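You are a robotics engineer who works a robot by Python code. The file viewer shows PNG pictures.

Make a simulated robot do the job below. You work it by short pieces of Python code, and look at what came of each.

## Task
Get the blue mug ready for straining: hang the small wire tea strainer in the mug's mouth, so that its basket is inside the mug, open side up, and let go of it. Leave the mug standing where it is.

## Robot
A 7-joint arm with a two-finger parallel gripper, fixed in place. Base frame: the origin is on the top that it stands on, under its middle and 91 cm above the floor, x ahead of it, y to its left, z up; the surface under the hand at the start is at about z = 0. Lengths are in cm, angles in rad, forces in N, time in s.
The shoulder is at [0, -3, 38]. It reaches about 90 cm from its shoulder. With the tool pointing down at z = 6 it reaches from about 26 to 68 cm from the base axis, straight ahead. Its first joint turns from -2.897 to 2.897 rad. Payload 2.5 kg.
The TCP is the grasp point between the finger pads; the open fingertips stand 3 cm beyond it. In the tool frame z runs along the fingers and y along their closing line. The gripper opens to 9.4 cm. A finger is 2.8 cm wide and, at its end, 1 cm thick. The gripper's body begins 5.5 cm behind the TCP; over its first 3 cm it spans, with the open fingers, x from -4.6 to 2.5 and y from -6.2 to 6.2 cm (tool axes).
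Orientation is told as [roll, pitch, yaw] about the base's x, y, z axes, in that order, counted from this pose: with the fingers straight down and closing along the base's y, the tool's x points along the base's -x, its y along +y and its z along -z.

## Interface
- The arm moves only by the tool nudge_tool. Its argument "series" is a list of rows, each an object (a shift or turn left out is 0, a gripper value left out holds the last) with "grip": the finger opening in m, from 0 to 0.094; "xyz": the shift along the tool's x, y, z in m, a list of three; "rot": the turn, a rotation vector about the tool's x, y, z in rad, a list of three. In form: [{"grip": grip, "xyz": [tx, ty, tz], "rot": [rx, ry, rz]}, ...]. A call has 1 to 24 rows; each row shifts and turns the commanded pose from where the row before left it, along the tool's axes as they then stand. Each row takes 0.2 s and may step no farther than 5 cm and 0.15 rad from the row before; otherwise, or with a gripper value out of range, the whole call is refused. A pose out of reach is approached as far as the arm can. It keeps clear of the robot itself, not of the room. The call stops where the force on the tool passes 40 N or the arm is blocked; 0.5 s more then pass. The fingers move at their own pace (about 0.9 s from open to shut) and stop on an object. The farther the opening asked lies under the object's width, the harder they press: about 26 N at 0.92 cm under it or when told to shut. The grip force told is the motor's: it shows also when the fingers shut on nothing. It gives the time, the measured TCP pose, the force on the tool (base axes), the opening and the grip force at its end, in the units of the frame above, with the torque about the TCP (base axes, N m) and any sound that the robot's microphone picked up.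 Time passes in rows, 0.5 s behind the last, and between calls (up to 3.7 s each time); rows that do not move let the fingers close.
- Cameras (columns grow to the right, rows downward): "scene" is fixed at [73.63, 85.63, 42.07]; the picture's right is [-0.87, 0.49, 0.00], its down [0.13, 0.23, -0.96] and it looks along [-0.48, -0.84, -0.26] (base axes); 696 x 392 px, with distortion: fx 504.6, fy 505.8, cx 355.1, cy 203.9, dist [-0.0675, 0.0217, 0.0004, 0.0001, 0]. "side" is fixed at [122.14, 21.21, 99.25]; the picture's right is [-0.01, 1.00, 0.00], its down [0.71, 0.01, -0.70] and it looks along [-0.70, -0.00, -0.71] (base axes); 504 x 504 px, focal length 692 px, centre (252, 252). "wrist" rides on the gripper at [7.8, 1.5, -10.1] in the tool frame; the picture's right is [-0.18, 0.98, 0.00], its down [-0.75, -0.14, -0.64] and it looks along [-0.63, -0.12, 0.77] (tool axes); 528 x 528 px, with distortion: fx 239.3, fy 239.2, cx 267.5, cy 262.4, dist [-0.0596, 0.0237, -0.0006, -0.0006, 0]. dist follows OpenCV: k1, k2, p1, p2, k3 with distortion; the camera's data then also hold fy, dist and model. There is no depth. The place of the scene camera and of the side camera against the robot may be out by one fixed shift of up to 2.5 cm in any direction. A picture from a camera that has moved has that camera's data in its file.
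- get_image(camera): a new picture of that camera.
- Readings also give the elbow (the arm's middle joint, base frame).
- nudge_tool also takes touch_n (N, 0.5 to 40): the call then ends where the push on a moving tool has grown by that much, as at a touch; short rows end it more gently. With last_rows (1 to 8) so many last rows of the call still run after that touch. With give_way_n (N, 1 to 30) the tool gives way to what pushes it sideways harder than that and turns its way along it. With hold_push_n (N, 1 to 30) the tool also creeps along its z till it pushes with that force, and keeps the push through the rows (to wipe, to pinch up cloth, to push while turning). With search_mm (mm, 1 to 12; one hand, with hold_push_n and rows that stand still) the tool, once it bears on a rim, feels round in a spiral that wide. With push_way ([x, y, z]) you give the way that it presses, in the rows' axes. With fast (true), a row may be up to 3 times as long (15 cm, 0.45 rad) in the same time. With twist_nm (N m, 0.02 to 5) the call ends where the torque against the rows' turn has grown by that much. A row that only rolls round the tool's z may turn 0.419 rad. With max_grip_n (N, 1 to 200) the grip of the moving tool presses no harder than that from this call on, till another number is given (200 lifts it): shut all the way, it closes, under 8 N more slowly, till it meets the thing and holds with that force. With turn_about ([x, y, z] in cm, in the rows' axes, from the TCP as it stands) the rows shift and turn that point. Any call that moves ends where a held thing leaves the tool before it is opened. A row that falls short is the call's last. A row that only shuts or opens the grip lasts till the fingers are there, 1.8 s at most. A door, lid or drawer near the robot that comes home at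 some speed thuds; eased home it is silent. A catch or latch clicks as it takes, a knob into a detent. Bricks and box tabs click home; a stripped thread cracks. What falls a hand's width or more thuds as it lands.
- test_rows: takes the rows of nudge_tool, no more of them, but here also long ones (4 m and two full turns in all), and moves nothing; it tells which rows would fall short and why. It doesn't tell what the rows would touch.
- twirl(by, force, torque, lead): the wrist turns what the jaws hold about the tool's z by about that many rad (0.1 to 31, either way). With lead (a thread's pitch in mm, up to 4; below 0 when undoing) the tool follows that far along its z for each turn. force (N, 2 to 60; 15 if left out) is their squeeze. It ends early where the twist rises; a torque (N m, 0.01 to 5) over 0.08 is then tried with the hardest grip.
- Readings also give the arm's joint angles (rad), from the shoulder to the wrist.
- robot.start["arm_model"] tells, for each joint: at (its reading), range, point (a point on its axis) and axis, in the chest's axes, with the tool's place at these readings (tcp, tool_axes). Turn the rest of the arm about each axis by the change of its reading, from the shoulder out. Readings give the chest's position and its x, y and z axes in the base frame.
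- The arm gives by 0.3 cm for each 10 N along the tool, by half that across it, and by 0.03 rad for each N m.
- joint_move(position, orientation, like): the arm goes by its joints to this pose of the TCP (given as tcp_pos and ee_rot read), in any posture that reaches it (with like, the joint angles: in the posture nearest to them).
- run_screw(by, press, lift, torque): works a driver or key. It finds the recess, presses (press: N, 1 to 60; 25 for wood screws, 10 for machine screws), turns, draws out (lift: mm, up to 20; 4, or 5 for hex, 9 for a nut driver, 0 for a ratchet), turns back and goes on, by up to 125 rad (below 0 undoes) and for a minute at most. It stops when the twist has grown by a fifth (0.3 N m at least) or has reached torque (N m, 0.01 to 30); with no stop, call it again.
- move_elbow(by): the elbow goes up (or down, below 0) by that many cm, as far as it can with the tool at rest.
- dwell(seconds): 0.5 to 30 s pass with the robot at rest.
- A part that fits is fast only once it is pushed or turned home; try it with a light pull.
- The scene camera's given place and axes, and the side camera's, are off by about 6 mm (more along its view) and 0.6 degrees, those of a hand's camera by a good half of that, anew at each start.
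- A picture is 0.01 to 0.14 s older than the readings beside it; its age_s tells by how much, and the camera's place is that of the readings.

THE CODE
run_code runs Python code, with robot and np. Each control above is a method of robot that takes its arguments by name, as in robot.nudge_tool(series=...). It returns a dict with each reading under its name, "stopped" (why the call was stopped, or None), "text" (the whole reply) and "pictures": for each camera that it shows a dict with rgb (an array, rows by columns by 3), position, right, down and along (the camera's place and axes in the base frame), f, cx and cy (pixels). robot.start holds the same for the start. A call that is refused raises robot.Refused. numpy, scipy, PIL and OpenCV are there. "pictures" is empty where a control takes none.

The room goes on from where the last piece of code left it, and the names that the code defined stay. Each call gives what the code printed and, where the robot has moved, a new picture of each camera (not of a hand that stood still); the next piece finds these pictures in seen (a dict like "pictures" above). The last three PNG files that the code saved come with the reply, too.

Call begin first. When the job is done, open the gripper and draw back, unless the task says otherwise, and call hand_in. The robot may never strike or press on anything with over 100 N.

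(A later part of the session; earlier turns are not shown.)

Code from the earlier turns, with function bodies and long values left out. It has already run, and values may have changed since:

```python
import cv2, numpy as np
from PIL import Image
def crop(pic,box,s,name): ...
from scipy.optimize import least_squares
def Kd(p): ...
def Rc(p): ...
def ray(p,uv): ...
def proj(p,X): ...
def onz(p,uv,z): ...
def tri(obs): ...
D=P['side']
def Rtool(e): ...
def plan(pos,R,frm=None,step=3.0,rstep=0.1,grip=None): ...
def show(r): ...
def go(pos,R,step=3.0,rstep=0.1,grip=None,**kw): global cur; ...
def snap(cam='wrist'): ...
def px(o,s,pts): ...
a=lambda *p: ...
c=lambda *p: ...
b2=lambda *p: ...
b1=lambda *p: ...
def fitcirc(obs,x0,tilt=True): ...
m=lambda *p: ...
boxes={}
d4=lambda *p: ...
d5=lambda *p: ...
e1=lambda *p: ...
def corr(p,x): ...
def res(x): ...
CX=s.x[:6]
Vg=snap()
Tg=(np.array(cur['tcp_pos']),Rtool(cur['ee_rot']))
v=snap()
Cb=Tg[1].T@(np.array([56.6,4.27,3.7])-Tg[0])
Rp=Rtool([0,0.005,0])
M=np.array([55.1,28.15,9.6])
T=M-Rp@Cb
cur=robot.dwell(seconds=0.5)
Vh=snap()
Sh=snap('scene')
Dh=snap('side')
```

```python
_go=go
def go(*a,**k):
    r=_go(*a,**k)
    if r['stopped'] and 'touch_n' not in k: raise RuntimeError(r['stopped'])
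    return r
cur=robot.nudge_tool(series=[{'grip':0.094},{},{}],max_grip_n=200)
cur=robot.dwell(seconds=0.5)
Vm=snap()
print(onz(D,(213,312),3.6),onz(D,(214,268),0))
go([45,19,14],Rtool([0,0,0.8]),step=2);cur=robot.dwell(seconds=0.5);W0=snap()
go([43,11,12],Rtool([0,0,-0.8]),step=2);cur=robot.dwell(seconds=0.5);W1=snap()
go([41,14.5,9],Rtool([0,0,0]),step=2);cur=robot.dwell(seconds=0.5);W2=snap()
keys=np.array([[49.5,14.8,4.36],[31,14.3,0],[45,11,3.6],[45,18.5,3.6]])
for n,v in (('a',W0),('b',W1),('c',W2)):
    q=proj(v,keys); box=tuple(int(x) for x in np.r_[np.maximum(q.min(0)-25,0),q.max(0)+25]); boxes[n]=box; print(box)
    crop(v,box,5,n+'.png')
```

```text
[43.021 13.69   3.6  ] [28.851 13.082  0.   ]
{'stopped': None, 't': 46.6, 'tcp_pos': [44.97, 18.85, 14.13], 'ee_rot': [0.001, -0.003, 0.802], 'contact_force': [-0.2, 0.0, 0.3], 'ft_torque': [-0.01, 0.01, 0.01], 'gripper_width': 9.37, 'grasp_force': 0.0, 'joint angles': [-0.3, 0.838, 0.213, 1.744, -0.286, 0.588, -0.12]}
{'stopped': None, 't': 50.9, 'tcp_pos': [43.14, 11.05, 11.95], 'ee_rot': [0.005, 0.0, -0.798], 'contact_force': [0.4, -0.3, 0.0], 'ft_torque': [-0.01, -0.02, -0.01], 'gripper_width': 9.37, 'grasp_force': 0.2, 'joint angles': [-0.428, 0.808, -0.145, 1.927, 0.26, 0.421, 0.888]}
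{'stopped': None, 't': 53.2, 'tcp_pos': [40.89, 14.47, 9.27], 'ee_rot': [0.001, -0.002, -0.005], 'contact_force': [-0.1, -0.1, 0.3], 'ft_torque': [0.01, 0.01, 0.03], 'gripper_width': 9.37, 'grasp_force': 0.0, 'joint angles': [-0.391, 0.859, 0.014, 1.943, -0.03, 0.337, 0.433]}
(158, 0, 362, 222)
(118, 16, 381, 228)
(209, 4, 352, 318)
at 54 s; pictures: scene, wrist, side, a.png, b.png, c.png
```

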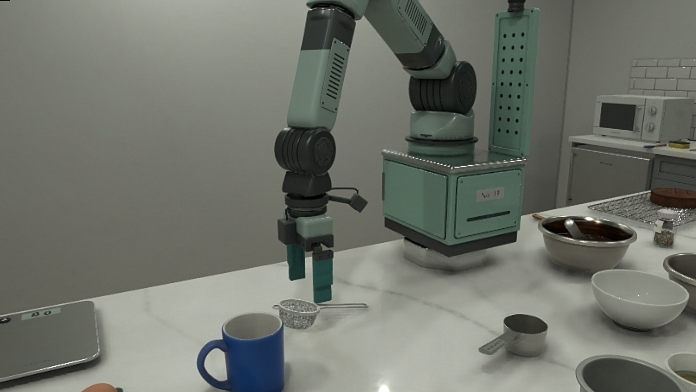

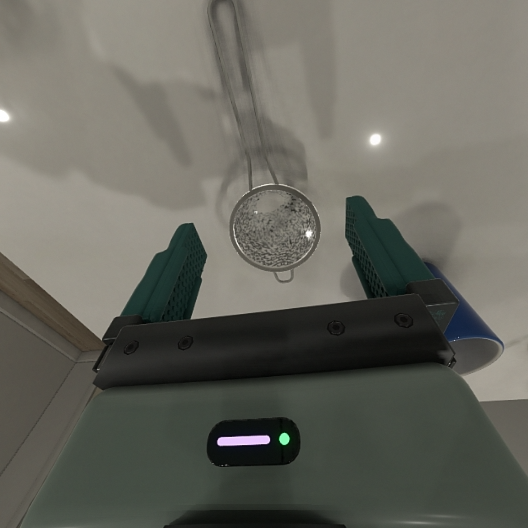

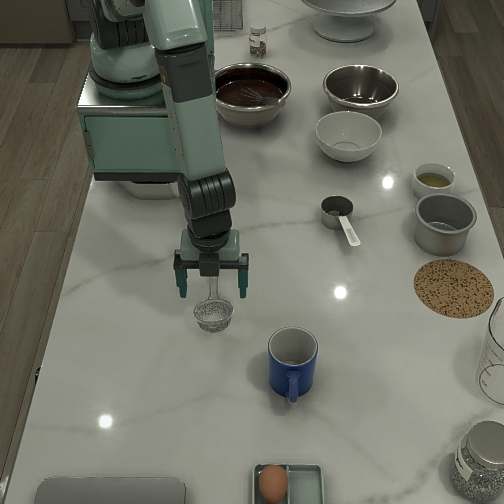

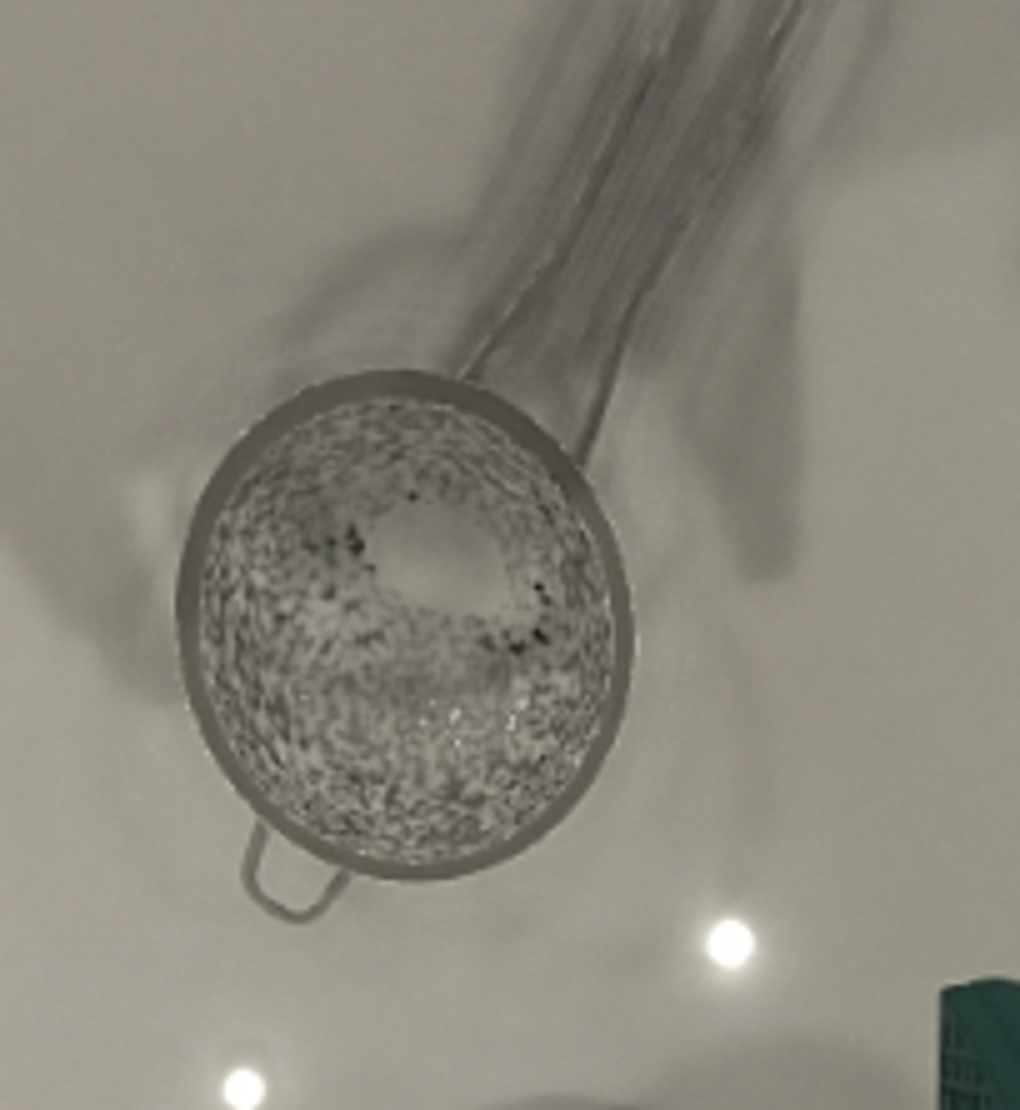

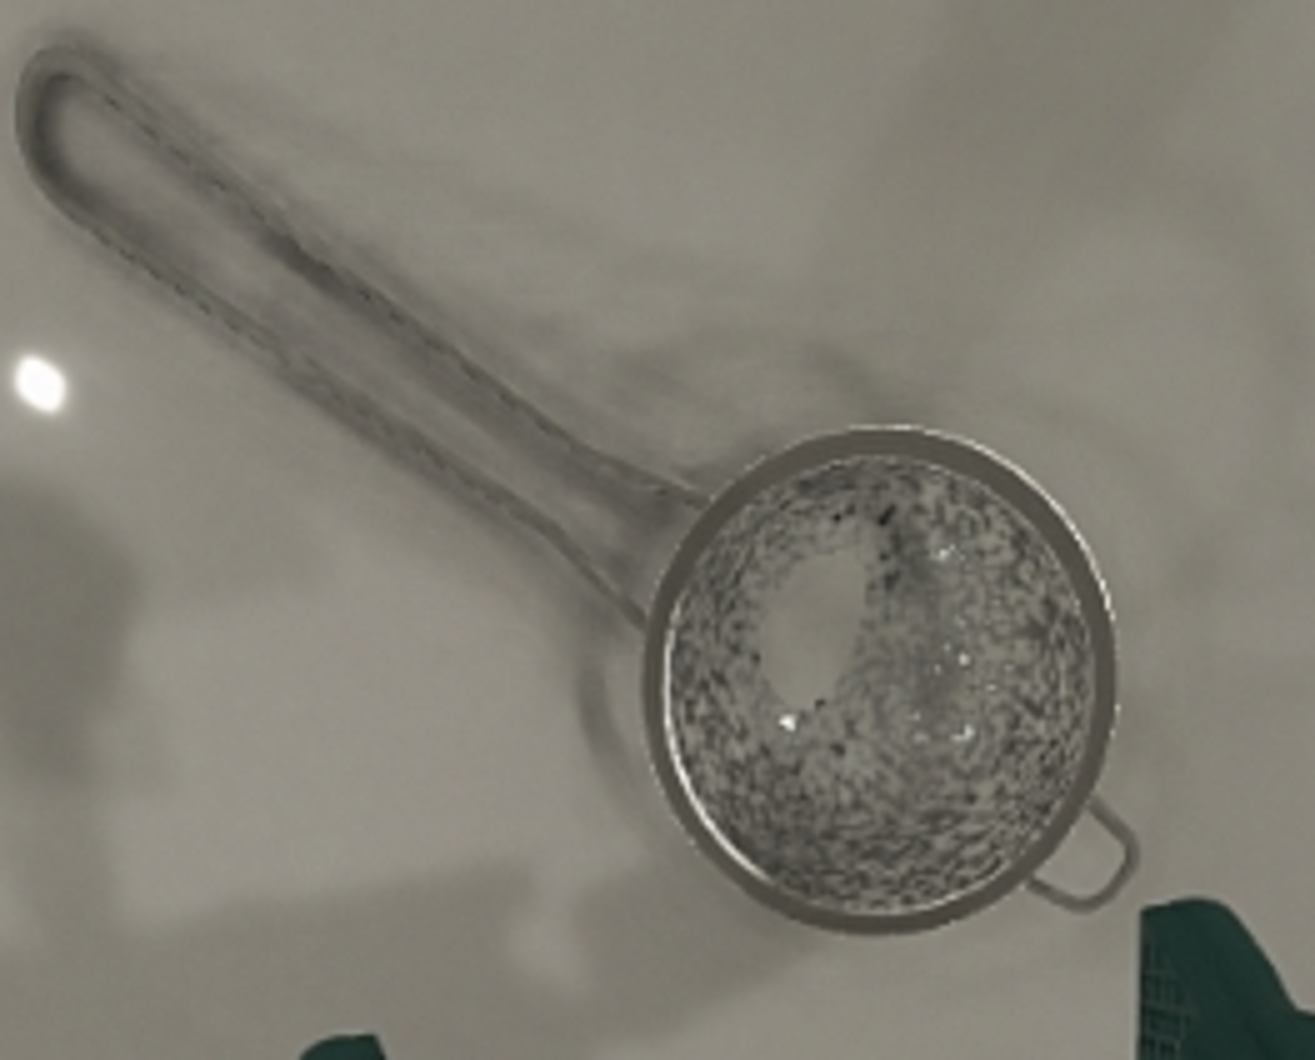

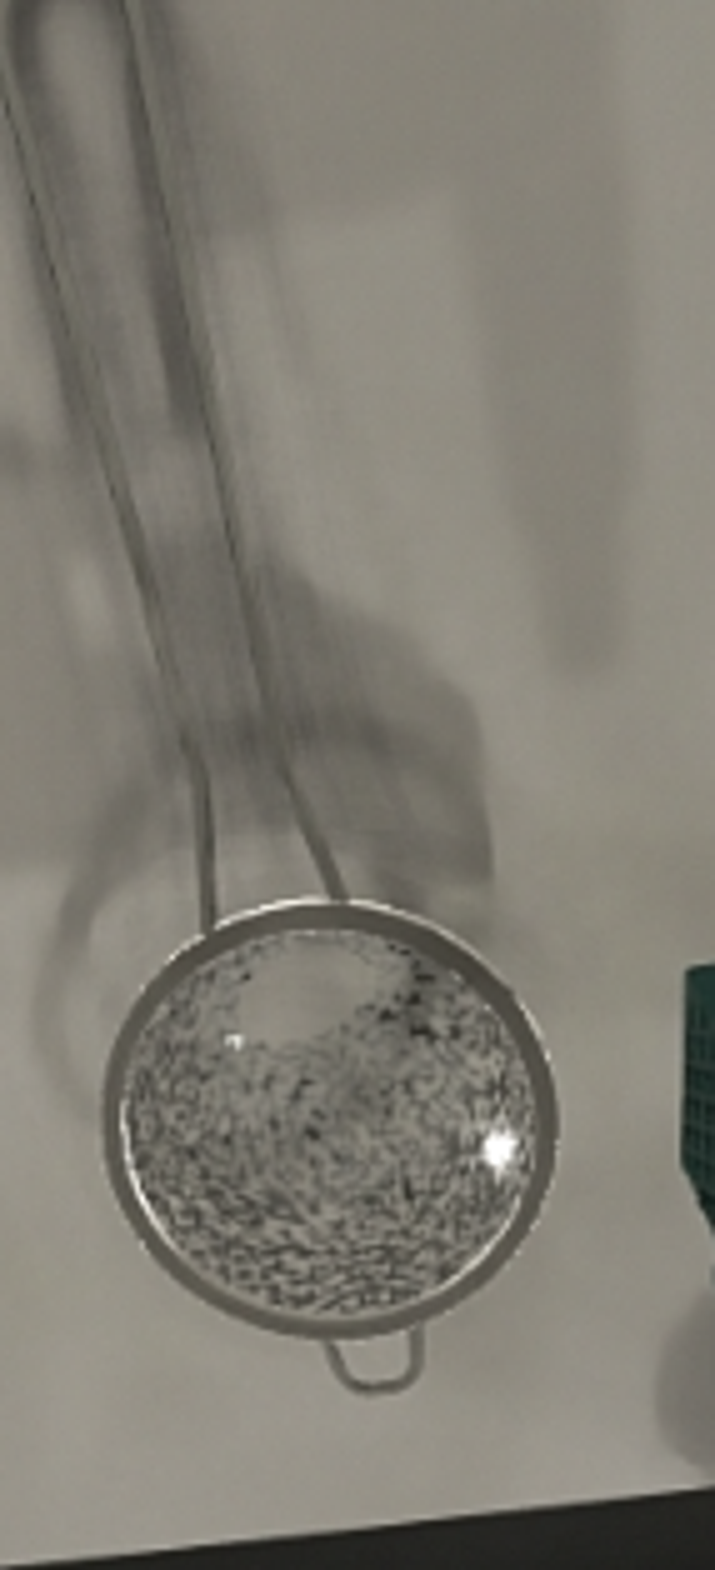

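```python
w0=lambda *p:px((158,0),5,p); w1=lambda *p:px((118,16),5,p); w2=lambda *p:px((209,4),5,p)
C0,C1,C2=[corr(w,CX) for w in (W0,W1,W2)]
O2={'lip':[(C0,w0((274,908))[0]),(C1,w1((1115,885))[0]),(C2,w2((378,1389))[0])],
'rootL':[(C0,w0((470,378))[0]),(C1,w1((645,622))[0]),(C2,w2((208,928))[0])],
'rootR':[(C0,w0((582,460))[0]),(C1,w1((708,502))[0]),(C2,w2((340,898))[0])],
'kneeL':[(C0,w0((555,265))[0]),(C1,w1((545,530))[0]),(C2,w2((198,765))[0])],
'kneeR':[(C0,w0((637,300))[0]),(C1,w1((590,455))[0]),(C2,w2((278,755))[0])]}
L2={k:tri(o)[0] for k,o in O2.items()}
for k,o in O2.items():print(k,tri(o))
print('end',onz(C1,w1((35,75))[0],-0.3),onz(C1,w1((35,75))[0],0.1))
so3=[(C0,w0((175,610),(215,470),(310,385),(400,368),(520,405),(600,490),(636,640),(590,790),(500,860),(410,882),(290,850),(205,740))),
(C1,w1((642,690),(680,540),(780,450),(890,424),(1030,480),(1118,670),(1080,815),(980,910),(880,936),(750,895),(675,810))),
(C2,w2((103,1120),(140,990),(230,917),(325,896),(450,935),(530,1015),(561,1130),(520,1250),(430,1320),(340,1340),(220,1305),(135,1225)))]
print(fitcirc(so3,[43,14.4,3.3,3.6,-.26,0]))
# handle profile from the picture with the handle in the air, in tool frame (plane z=1.85)
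pv=corr(Vg,CX)
def tool_plane(p,uv,zp):
    o,d=ray(p,uv);R=Rtool(p['ee']);o=R.T@(o-p['tcp']);d=R.T@d;return o+d*(zp-o[2])/d[2]
for uv in px((170,100),5,[(390,63),(306,150),(476,150),(347,320),(501,320),(401,520),(533,520),(428,620),(548,620),(480,805),(482,920)]): print(tool_plane(pv,uv,1.85))
```

```text
lip (array([47.602, 14.725,  4.267]), [0.1, 0.13, 0.12])
rootL (array([39.665, 13.339,  2.16 ]), [0.12, 0.13, 0.1])
rootR (array([39.54 , 15.297,  2.222]), [0.15, 0.15, 0.05])
kneeL (array([37.766, 13.486,  0.912]), [0.12, 0.13, 0.08])
kneeR (array([37.646, 14.757,  1.457]), [0.29, 0.31, 0.08])
end [29.389 14.117 -0.3  ] [29.555 14.188  0.1  ]
(array([43.018, 14.472,  3.061,  3.661, -0.283, -0.11 ]), np.float64(0.14769652105326392))
[6.697 0.375 1.85 ]
[ 6.171 -0.512  1.85 ]
[5.903 0.972 1.85 ]
[ 4.659 -0.523  1.85 ]
[4.398 0.935 1.85 ]
[ 2.51  -0.478  1.85 ]
[2.266 0.913 1.85 ]
[ 1.247 -0.452  1.85 ]
[1.012 0.89  1.85 ]
[-1.552 -0.367  1.85 ]
[-3.619 -0.72   1.85 ]
at 54 s; pictures: none, as the robot has not moved
```

```python
def frame(n,yaw):
    n=np.array(n,float);n/=np.linalg.norm(n)
    u=np.array([np.cos(yaw),np.sin(yaw),0]);u[2]=-(u[:2]@n[:2])/n[2];u/=np.linalg.norm(u)
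    x=-u;z=-n;y=np.cross(z,x);return np.c_[x,y,z]
Rg2=frame([-0.27,-0.009,1],0.032)
Cs=np.array([43.02,14.47,3.6])
G2=Cs+Rg2[:,0]*6.1;print(G2)
go(G2-Rg2[:,2]*6.0,Rg2,step=1.0,rstep=0.05)
cur=robot.dwell(seconds=0.5);show(cur)
W3=snap();crop(W3,(205,200,345,320),9,'a.png')
S3=snap('scene');crop(S3,(265,285,335,340),14,'b.png')
D3=snap('side');crop(D3,(180,280,245,345),14,'c.png')
```

```text
[37.134 14.282  2.009]
{'stopped': None, 't': 55.4, 'tcp_pos': [35.74, 14.15, 7.6], 'ee_rot': [-0.006, -0.259, 0.033], 'contact_force': [-0.7, 0.7, -0.5], 'ft_torque': [-0.01, 0.01, 0.03], 'gripper_width': 9.37, 'grasp_force': 0.0, 'joint angles': [-0.668, 0.853, -0.175, 2.257, 0.017, -0.18, 0.517]}
{'stopped': None, 't': 55.9, 'tcp_pos': [35.74, 14.2, 7.62], 'ee_rot': [-0.006, -0.256, 0.036], 'contact_force': [-0.1, -0.8, 0.9], 'ft_torque': [-0.03, -0.03, 0.01], 'gripper_width': 9.37, 'grasp_force': 0.1, 'joint angles': [-0.67, 0.852, -0.175, 2.255, 0.017, -0.178, 0.517]}
at 56 s; pictures: scene, wrist, side, a.png, b.png, c.png
```

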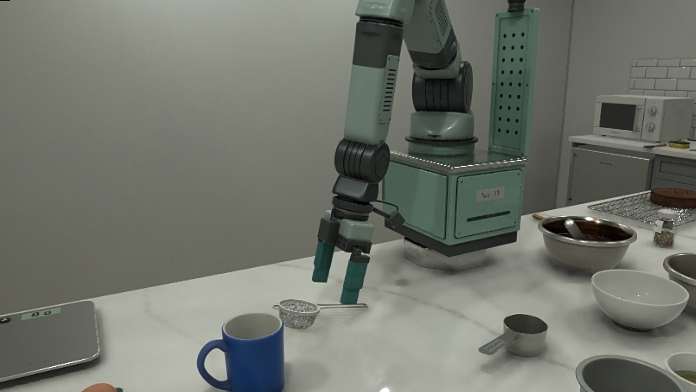

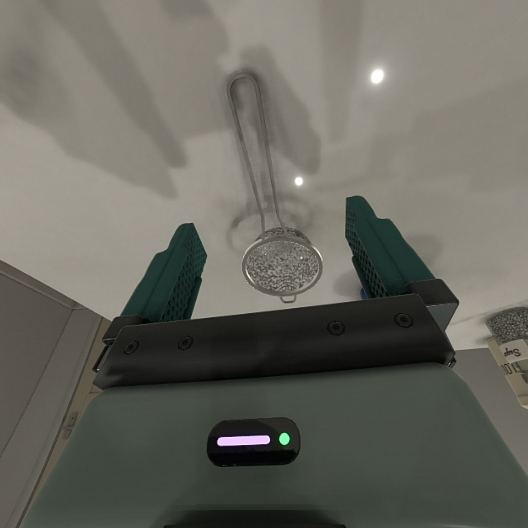

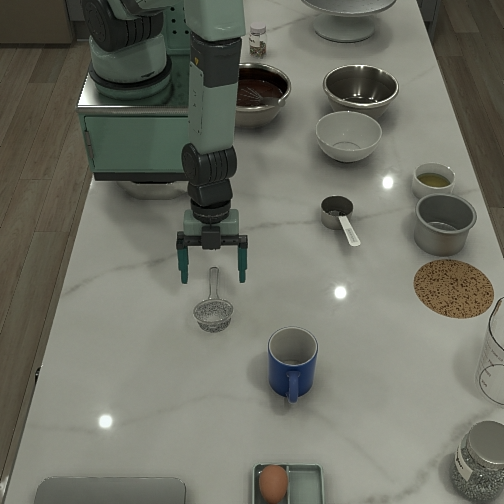

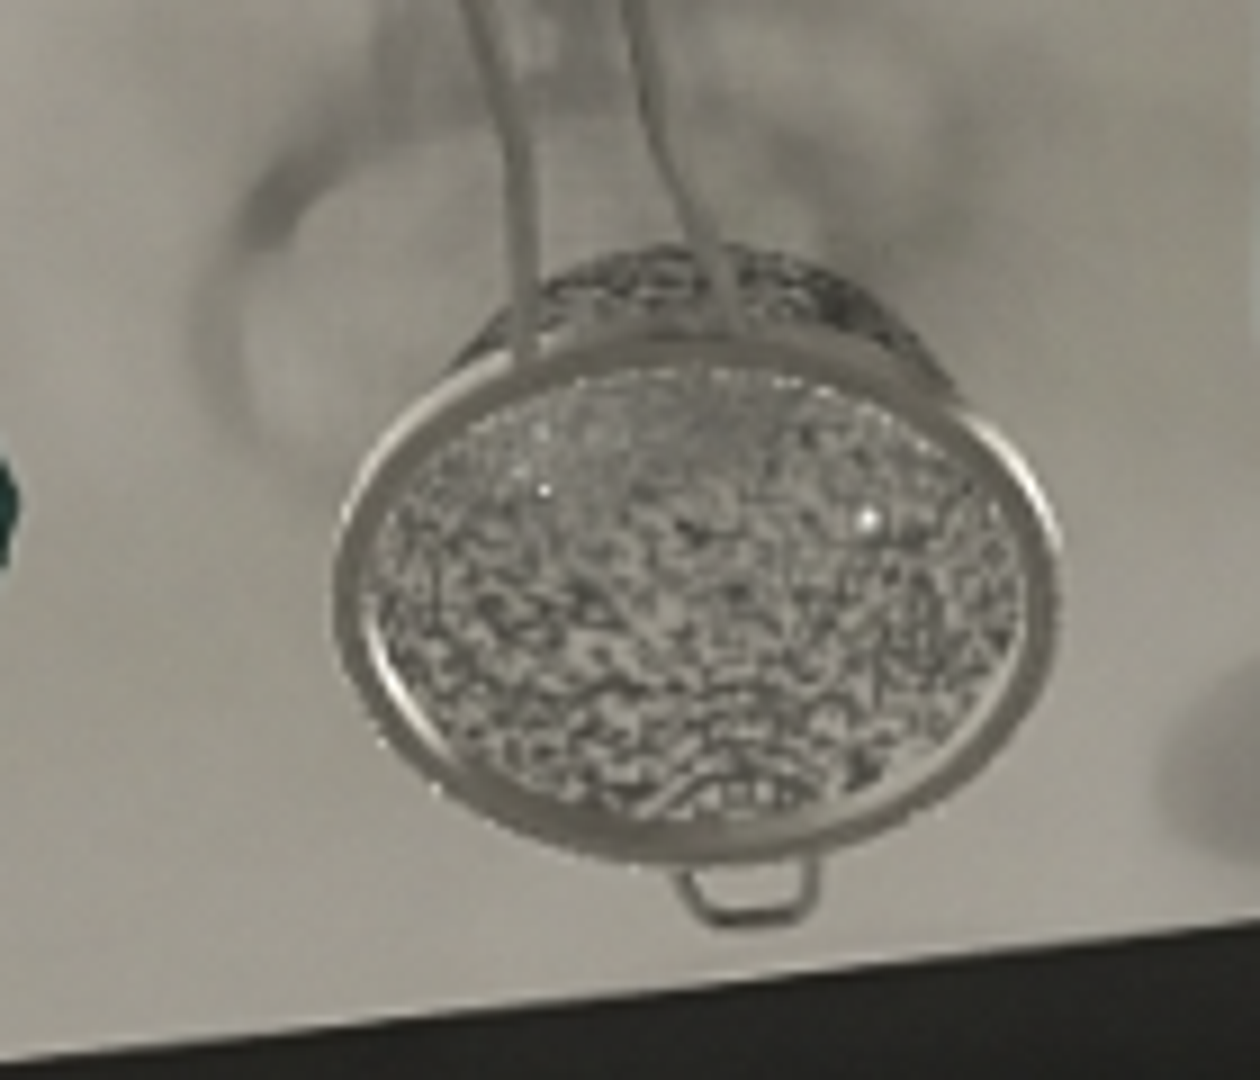

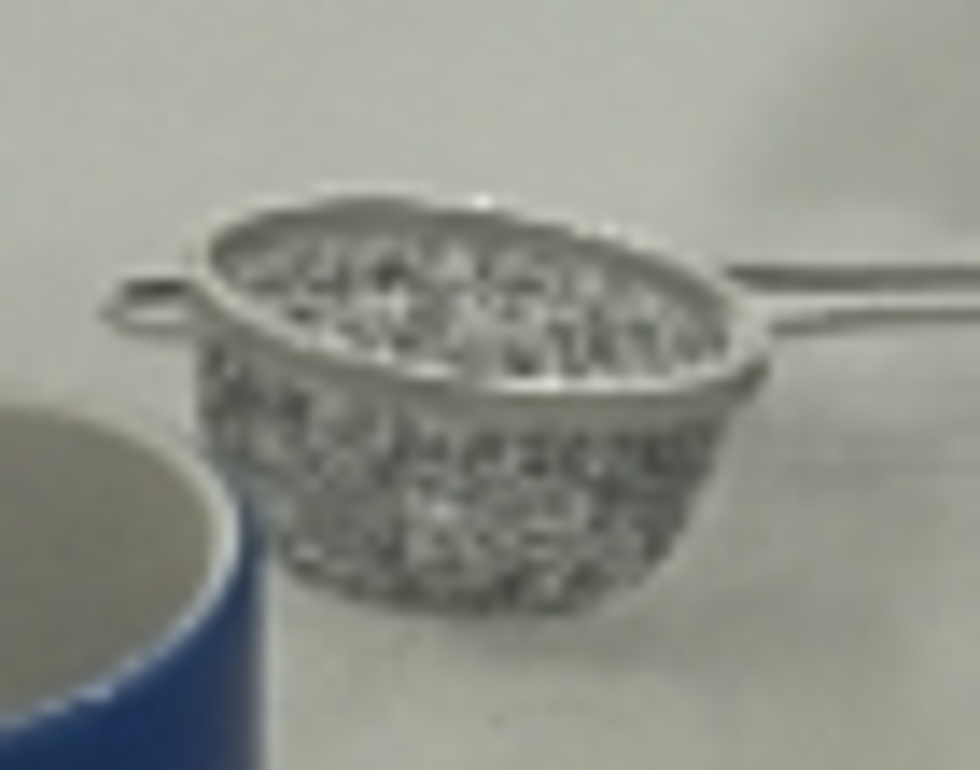

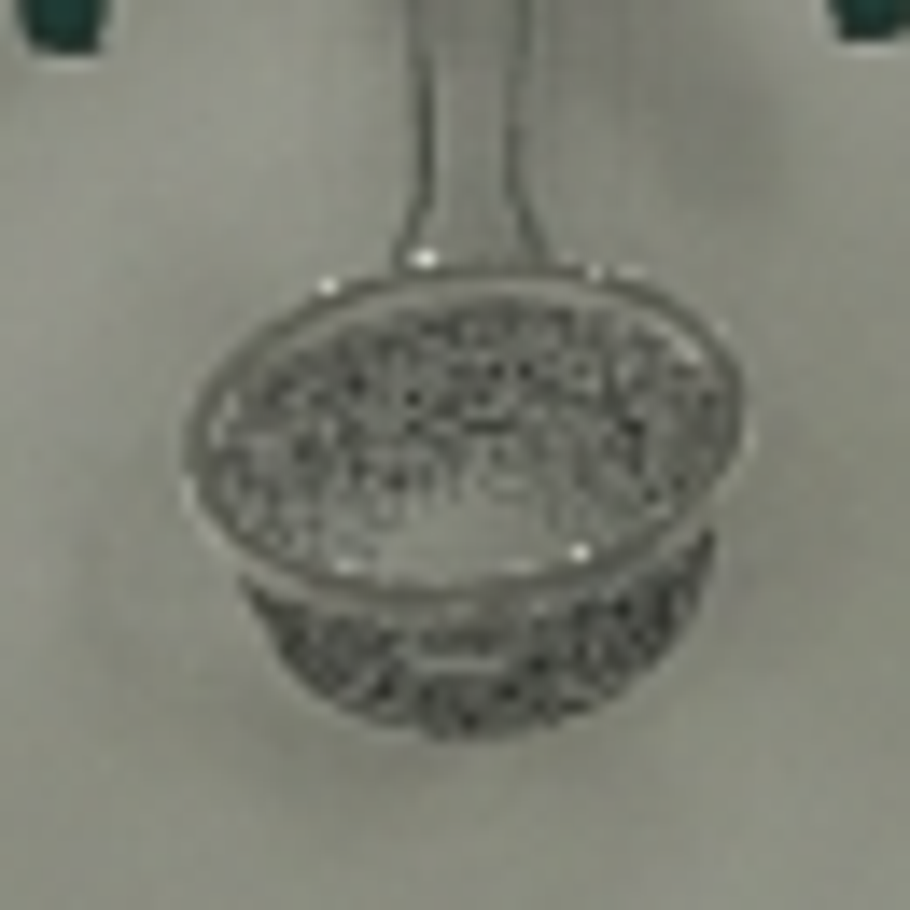

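```python
C3=corr(W3,CX)
w3=lambda *p:px((205,200),9,p); s3=lambda *p:px((265,285),14,p); d3=lambda *p:px((180,280),14,p)
def fit1(p,pts,z,x0):
    def res(x):
        C=np.array([x[0],x[1],z]);n=np.array([x[3],x[4],1.]);n/=np.linalg.norm(n);out=[]
        for uv in pts:
            o,v=ray(p,uv);X=o+v*((C-o)@n)/(v@n);out.append(np.linalg.norm(X-C)-x[2])
        return np.array(out)
    s=least_squares(res,x0);return s.x,np.abs(s.fun).max()
x0=[43,14.4,3.5,-.27,0]
pw=w3((345,600),(375,505),(470,408),(570,360),(680,345),(810,362),(950,425),(1025,510),(1048,610),(1000,735),(880,820),(720,850),(560,825),(440,765),(370,685))
print('wrist',fit1(C3,pw,3.4,x0))
print('side',fit1(D3,d3((197,450),(245,355),(350,295),(500,268),(640,288),(720,345),(738,410),(690,500),(580,568),(440,600),(300,582),(220,525)),3.6,x0))
print('side start',fit1(D,px((110,305),5,[(78,355),(100,312),(150,281),(200,274),(255,285),(288,320),(292,355),(260,397),(190,418),(130,411),(90,385)]),3.6,[57,3.5,3.5,-.27,0]))
print(fitcirc(so3+[(C3,w3((333,600),(362,490),(950,400),(1040,500),(1062,600),(1015,740),(880,833),(720,866),(555,843),(435,785),(360,695)))],[43,14.4,3.3,3.6,-.26,0]))
for k,uv in dict(lip=(752,917),rootL=(527,352),rootR=(738,330),kneeL=(515,140),kneeR=(652,125)).items():
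    print(k,tri(O2[k]+[(C3,w3(uv)[0])]))
```

```text
wrist (array([42.958, 14.55 ,  3.453, -0.222, -0.07 ]), np.float64(0.039825094447906384))
side (array([42.583, 13.623,  3.498, -0.233, -0.097]), np.float64(0.0530663600602983))
side start (array([56.236,  3.386,  3.515, -0.233,  0.028]), np.float64(0.06840706866984725))
(array([42.938, 14.516,  3.303,  3.605, -0.289, -0.075]), np.float64(0.15845737405547577))
lip (array([47.543, 14.728,  4.371]), [0.09, 0.14, 0.12, 0.03])
rootL (array([39.629, 13.382,  2.437]), [0.1, 0.16, 0.12, 0.04])
rootR (array([39.497, 15.305,  2.565]), [0.12, 0.19, 0.1, 0.05])
kneeL (array([37.739, 13.582,  1.652]), [0.05, 0.14, 0.24, 0.09])
kneeR (array([37.634, 14.779,  1.846]), [0.25, 0.34, 0.14, 0.05])
at 56 s; pictures: none, as the robot has not moved
```

```python
print('end',tri([(C1,w1((35,75))[0]),(C3,(242.5,72.5))]))
Rg2=frame([-0.245,-0.083,1],0.04)
Cs=np.array([42.97,14.5,3.5])
G2=Cs+Rg2[:,0]*6.1;print(G2)
go(G2-Rg2[:,2]*5.0,Rg2,step=0.5,rstep=0.03,grip=0.034)
go(G2-Rg2[:,2]*2.6,Rg2,step=0.25,touch_n=3)
cur=robot.dwell(seconds=0.5);show(cur)
W4=snap();crop(W4,(170,80,390,320),5,'a.png')
S4=snap('scene');crop(S4,(265,260,385,340),9,'b.png')
Rn=Rtool(cur['ee_rot']);print('low corner',np.array(cur['tcp_pos'])+Rn@np.array([1.4,-2.7,3]), 'G in tool',Rn.T@(G2-cur['tcp_pos']))
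```

```text
end (array([29.331, 14.019, -0.452]), [0.07, 0.07])
[37.054 14.263  2.031]
{'stopped': None, 't': 57.0, 'tcp_pos': [35.71, 14.06, 6.93], 'ee_rot': [0.079, -0.245, 0.043], 'contact_force': [-0.4, -0.6, 0.4], 'ft_torque': [0.01, 0.01, 0.03], 'gripper_width': 3.43, 'grasp_force': 0.6, 'joint angles': [-0.515, 0.86, -0.065, 2.267, -0.073, -0.243, 0.501]}
{'stopped': None, 't': 59.3, 'tcp_pos': [36.44, 13.97, 4.57], 'ee_rot': [0.066, -0.246, 0.04], 'contact_force': [-0.6, 1.4, -0.7], 'ft_torque': [0.02, 0.01, 0.03], 'gripper_width': 3.43, 'grasp_force': 0.1, 'joint angles': [-0.522, 0.932, -0.073, 2.218, -0.063, -0.26, 0.499]}
{'stopped': None, 't': 59.8, 'tcp_pos': [36.45, 13.97, 4.59], 'ee_rot': [0.066, -0.246, 0.039], 'contact_force': [0.1, 0.3, 0.9], 'ft_torque': [-0.01, -0.01, -0.05], 'gripper_width': 3.43, 'grasp_force': 0.0, 'joint angles': [-0.522, 0.932, -0.073, 2.218, -0.063, -0.26, 0.499]}
low corner [35.962 11.453  1.173] G in tool [0.026 0.095 2.644]
at 60 s; pictures: scene, wrist, side, a.png, b.png
```

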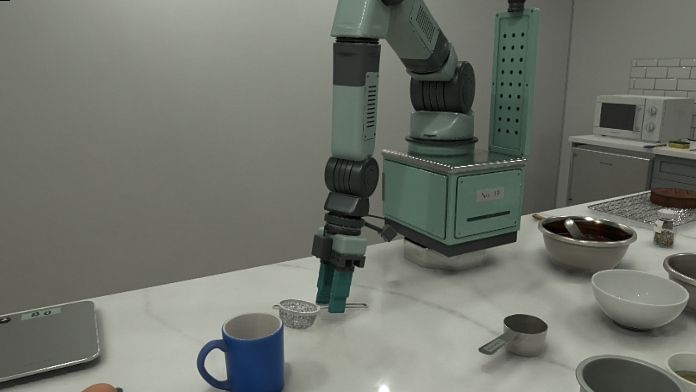

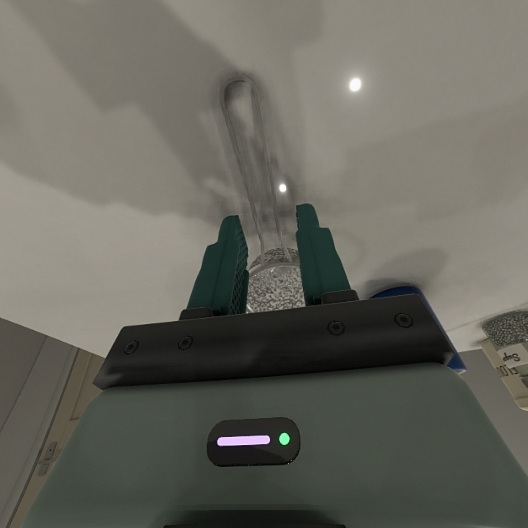

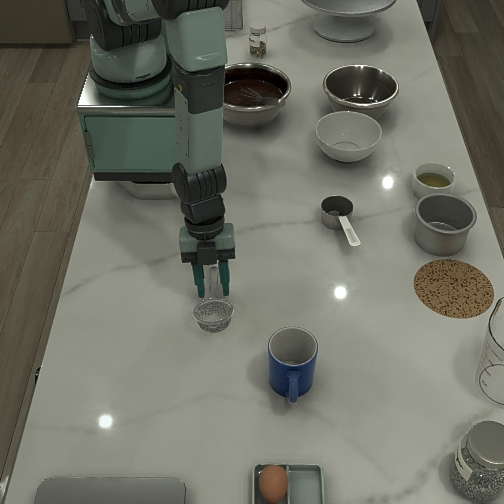

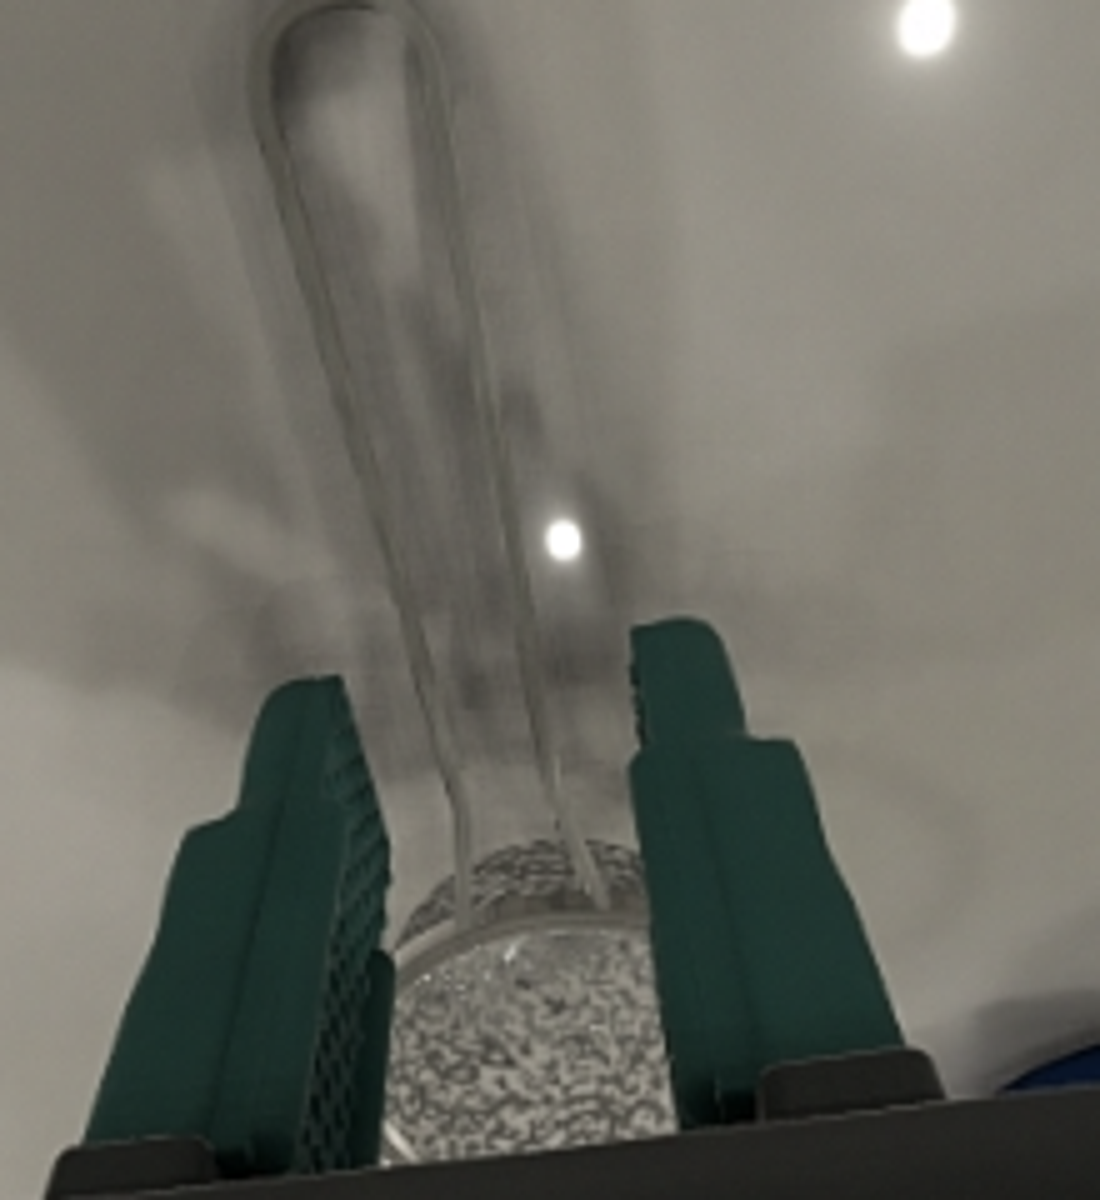

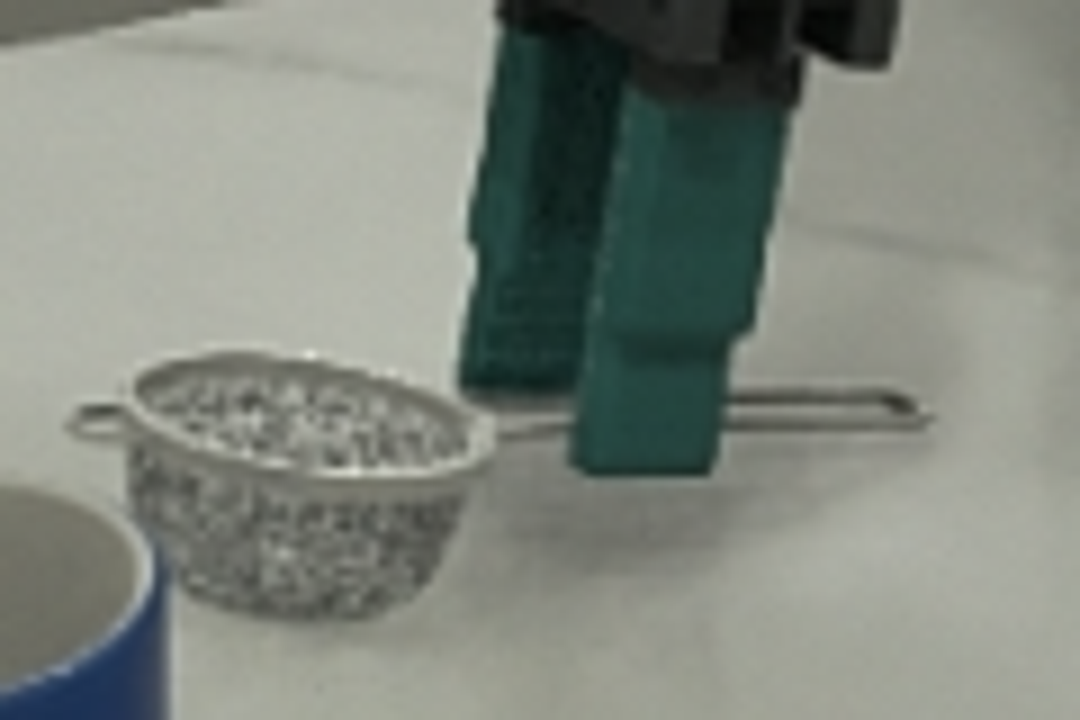

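```python
C4=corr(W4,CX); w4=lambda *p:px((170,80),5,p)
print('finger tips',[tool_plane(C4,uv,3.0) for uv in w4((342,677),(632,627))])
for uv in w4((262,100),(430,70),(395,580),(517,560),(457,800),(553,790),(462,920),(603,900)): print(tool_plane(C4,uv,2.64))
```

```text
finger tips [array([ 1.501, -1.558,  3.   ]), array([1.559, 1.986, 3.   ])]
[ 7.441 -0.73   2.64 ]
[7.395 0.785 2.64 ]
[ 2.773 -0.581  2.64 ]
[2.77  0.801 2.64 ]
[-0.281 -0.47   2.64 ]
[-0.338  0.759  2.64 ]
[-2.269 -0.787  2.64 ]
[-2.245  1.176  2.64 ]
at 60 s; pictures: none, as the robot has not moved
```

```python
rows=[{'xyz':[0.001,-0.0001,0.0],'rot':[0,0,-0.003],'grip':0.028} for _ in range(4)]+[{'xyz':[0,0,0.0013]} for _ in range(6)]+[{},{}]
cur=robot.nudge_tool(series=rows,touch_n=2.5);show(cur)
Rn=Rtool(cur['ee_rot']);print('low corner',np.array(cur['tcp_pos'])+Rn@np.array([1.4,-2.4,3]), 'G in tool',Rn.T@(G2-cur['tcp_pos']))
W5=snap();crop(W5,(170,80,390,320),5,'a.png')
```

```text
{'stopped': None, 't': 62.4, 'tcp_pos': [36.29, 13.92, 3.66], 'ee_rot': [0.069, -0.245, 0.05], 'contact_force': [-0.1, -0.1, -0.3], 'ft_torque': [0.02, 0.01, -0.02], 'gripper_width': 2.8, 'grasp_force': 0.0, 'joint angles': [-0.518, 0.962, -0.072, 2.21, -0.066, -0.281, 0.494]}
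low corner [35.808 11.706  0.256] G in tool [-0.362  0.182  1.786]
at 62 s; pictures: scene, wrist, side, a.png
```

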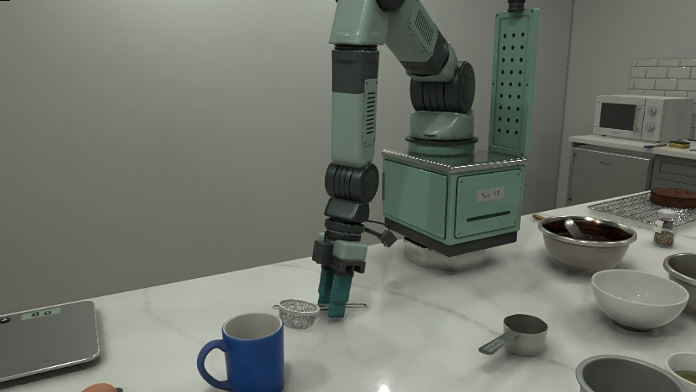

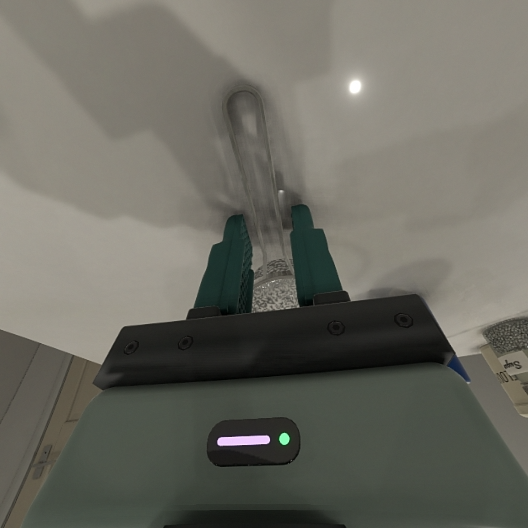

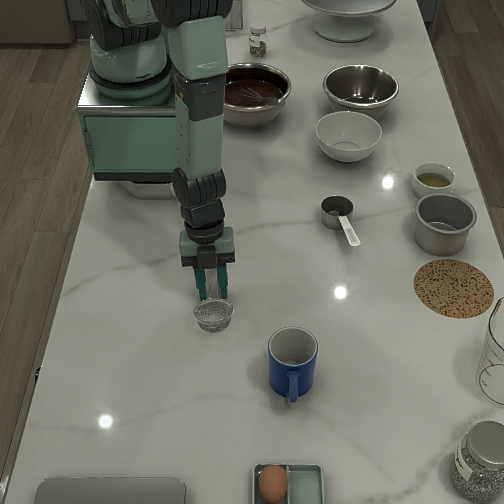

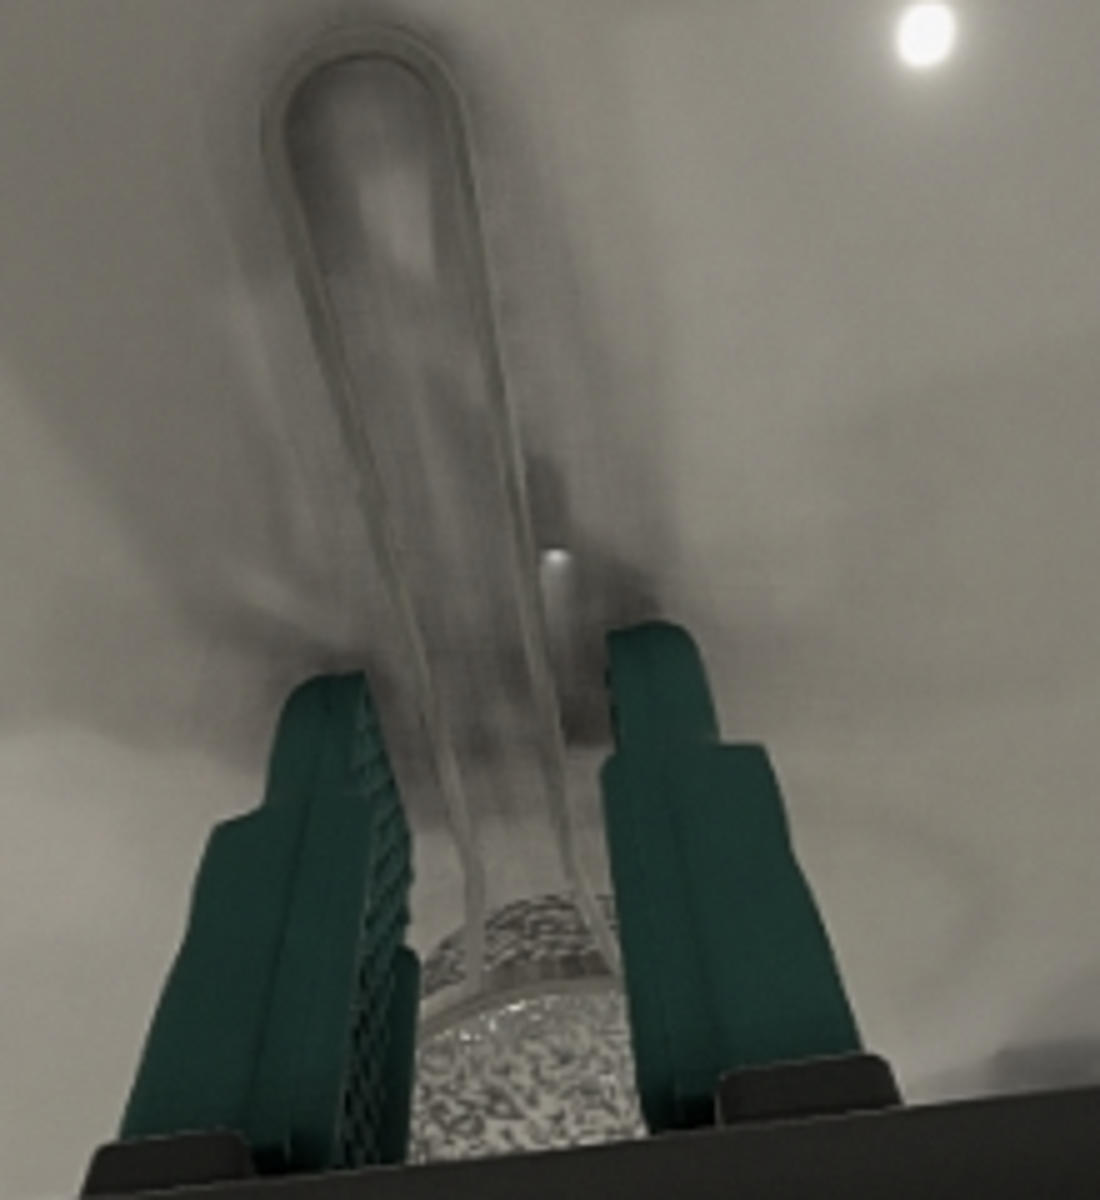

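```python
cur=robot.nudge_tool(series=[{'grip':0.0},{},{},{}],max_grip_n=14);show(cur)
cur=robot.nudge_tool(series=[{'grip':0.0},{},{},{}],max_grip_n=200);show(cur)
Tg=(np.array(cur['tcp_pos']),Rtool(cur['ee_rot']))
Wg=snap();Sg=snap('scene');Dg=snap('side')
go(Tg[0]+[0,0,1.2],Tg[1],step=0.2)
Wa=snap()
cur=robot.dwell(seconds=10);show(cur)
Wb=snap()
def strip(ps,box,s,name):
    ims=[np.asarray(Image.fromarray(np.asarray(p['rgb']).astype(np.uint8)).crop(box).resize(((box[2]-box[0])*s,(box[3]-box[1])*s),Image.BICUBIC)) for p in ps]
    Image.fromarray(np.hstack(ims)).save(name)
strip([Wg,Wa,Wb],(205,75,325,320),4,'a.png')
crop(snap('scene'),(265,260,385,340),9,'b.png')
```

```text
{'stopped': None, 't': 64.0, 'tcp_pos': [36.28, 13.92, 3.67], 'ee_rot': [0.069, -0.245, 0.05], 'contact_force': [-0.7, 0.1, 0.6], 'ft_torque': [-0.01, 0.01, 0.03], 'gripper_width': 1.73, 'grasp_force': 11.9, 'joint angles': [-0.518, 0.962, -0.072, 2.21, -0.066, -0.281, 0.494]}
{'stopped': None, 't': 64.9, 'tcp_pos': [36.28, 13.92, 3.67], 'ee_rot': [0.069, -0.245, 0.05], 'contact_force': [0.2, -0.3, 0.0], 'ft_torque': [-0.02, -0.02, 0.03], 'gripper_width': 1.66, 'grasp_force': 26.2, 'joint angles': [-0.518, 0.962, -0.072, 2.21, -0.066, -0.281, 0.494]}
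{'stopped': None, 't': 66.6, 'tcp_pos': [36.09, 13.98, 5.03], 'ee_rot': [0.07, -0.244, 0.049], 'contact_force': [0.0, 0.5, -0.6], 'ft_torque': [0.01, 0.01, -0.01], 'gripper_width': 1.66, 'grasp_force': 25.8, 'joint angles': [-0.518, 0.922, -0.072, 2.227, -0.066, -0.26, 0.492]}
{'stopped': None, 't': 76.6, 'tcp_pos': [36.08, 13.97, 5.01], 'ee_rot': [0.068, -0.245, 0.049], 'contact_force': [-0.3, -0.4, -0.4], 'ft_torque': [-0.03, 0.03, -0.02], 'gripper_width': 1.66, 'grasp_force': 26.1, 'joint angles': [-0.518, 0.923, -0.072, 2.227, -0.066, -0.26, 0.492]}
at 77 s; pictures: scene, wrist, side, a.png, b.png
```

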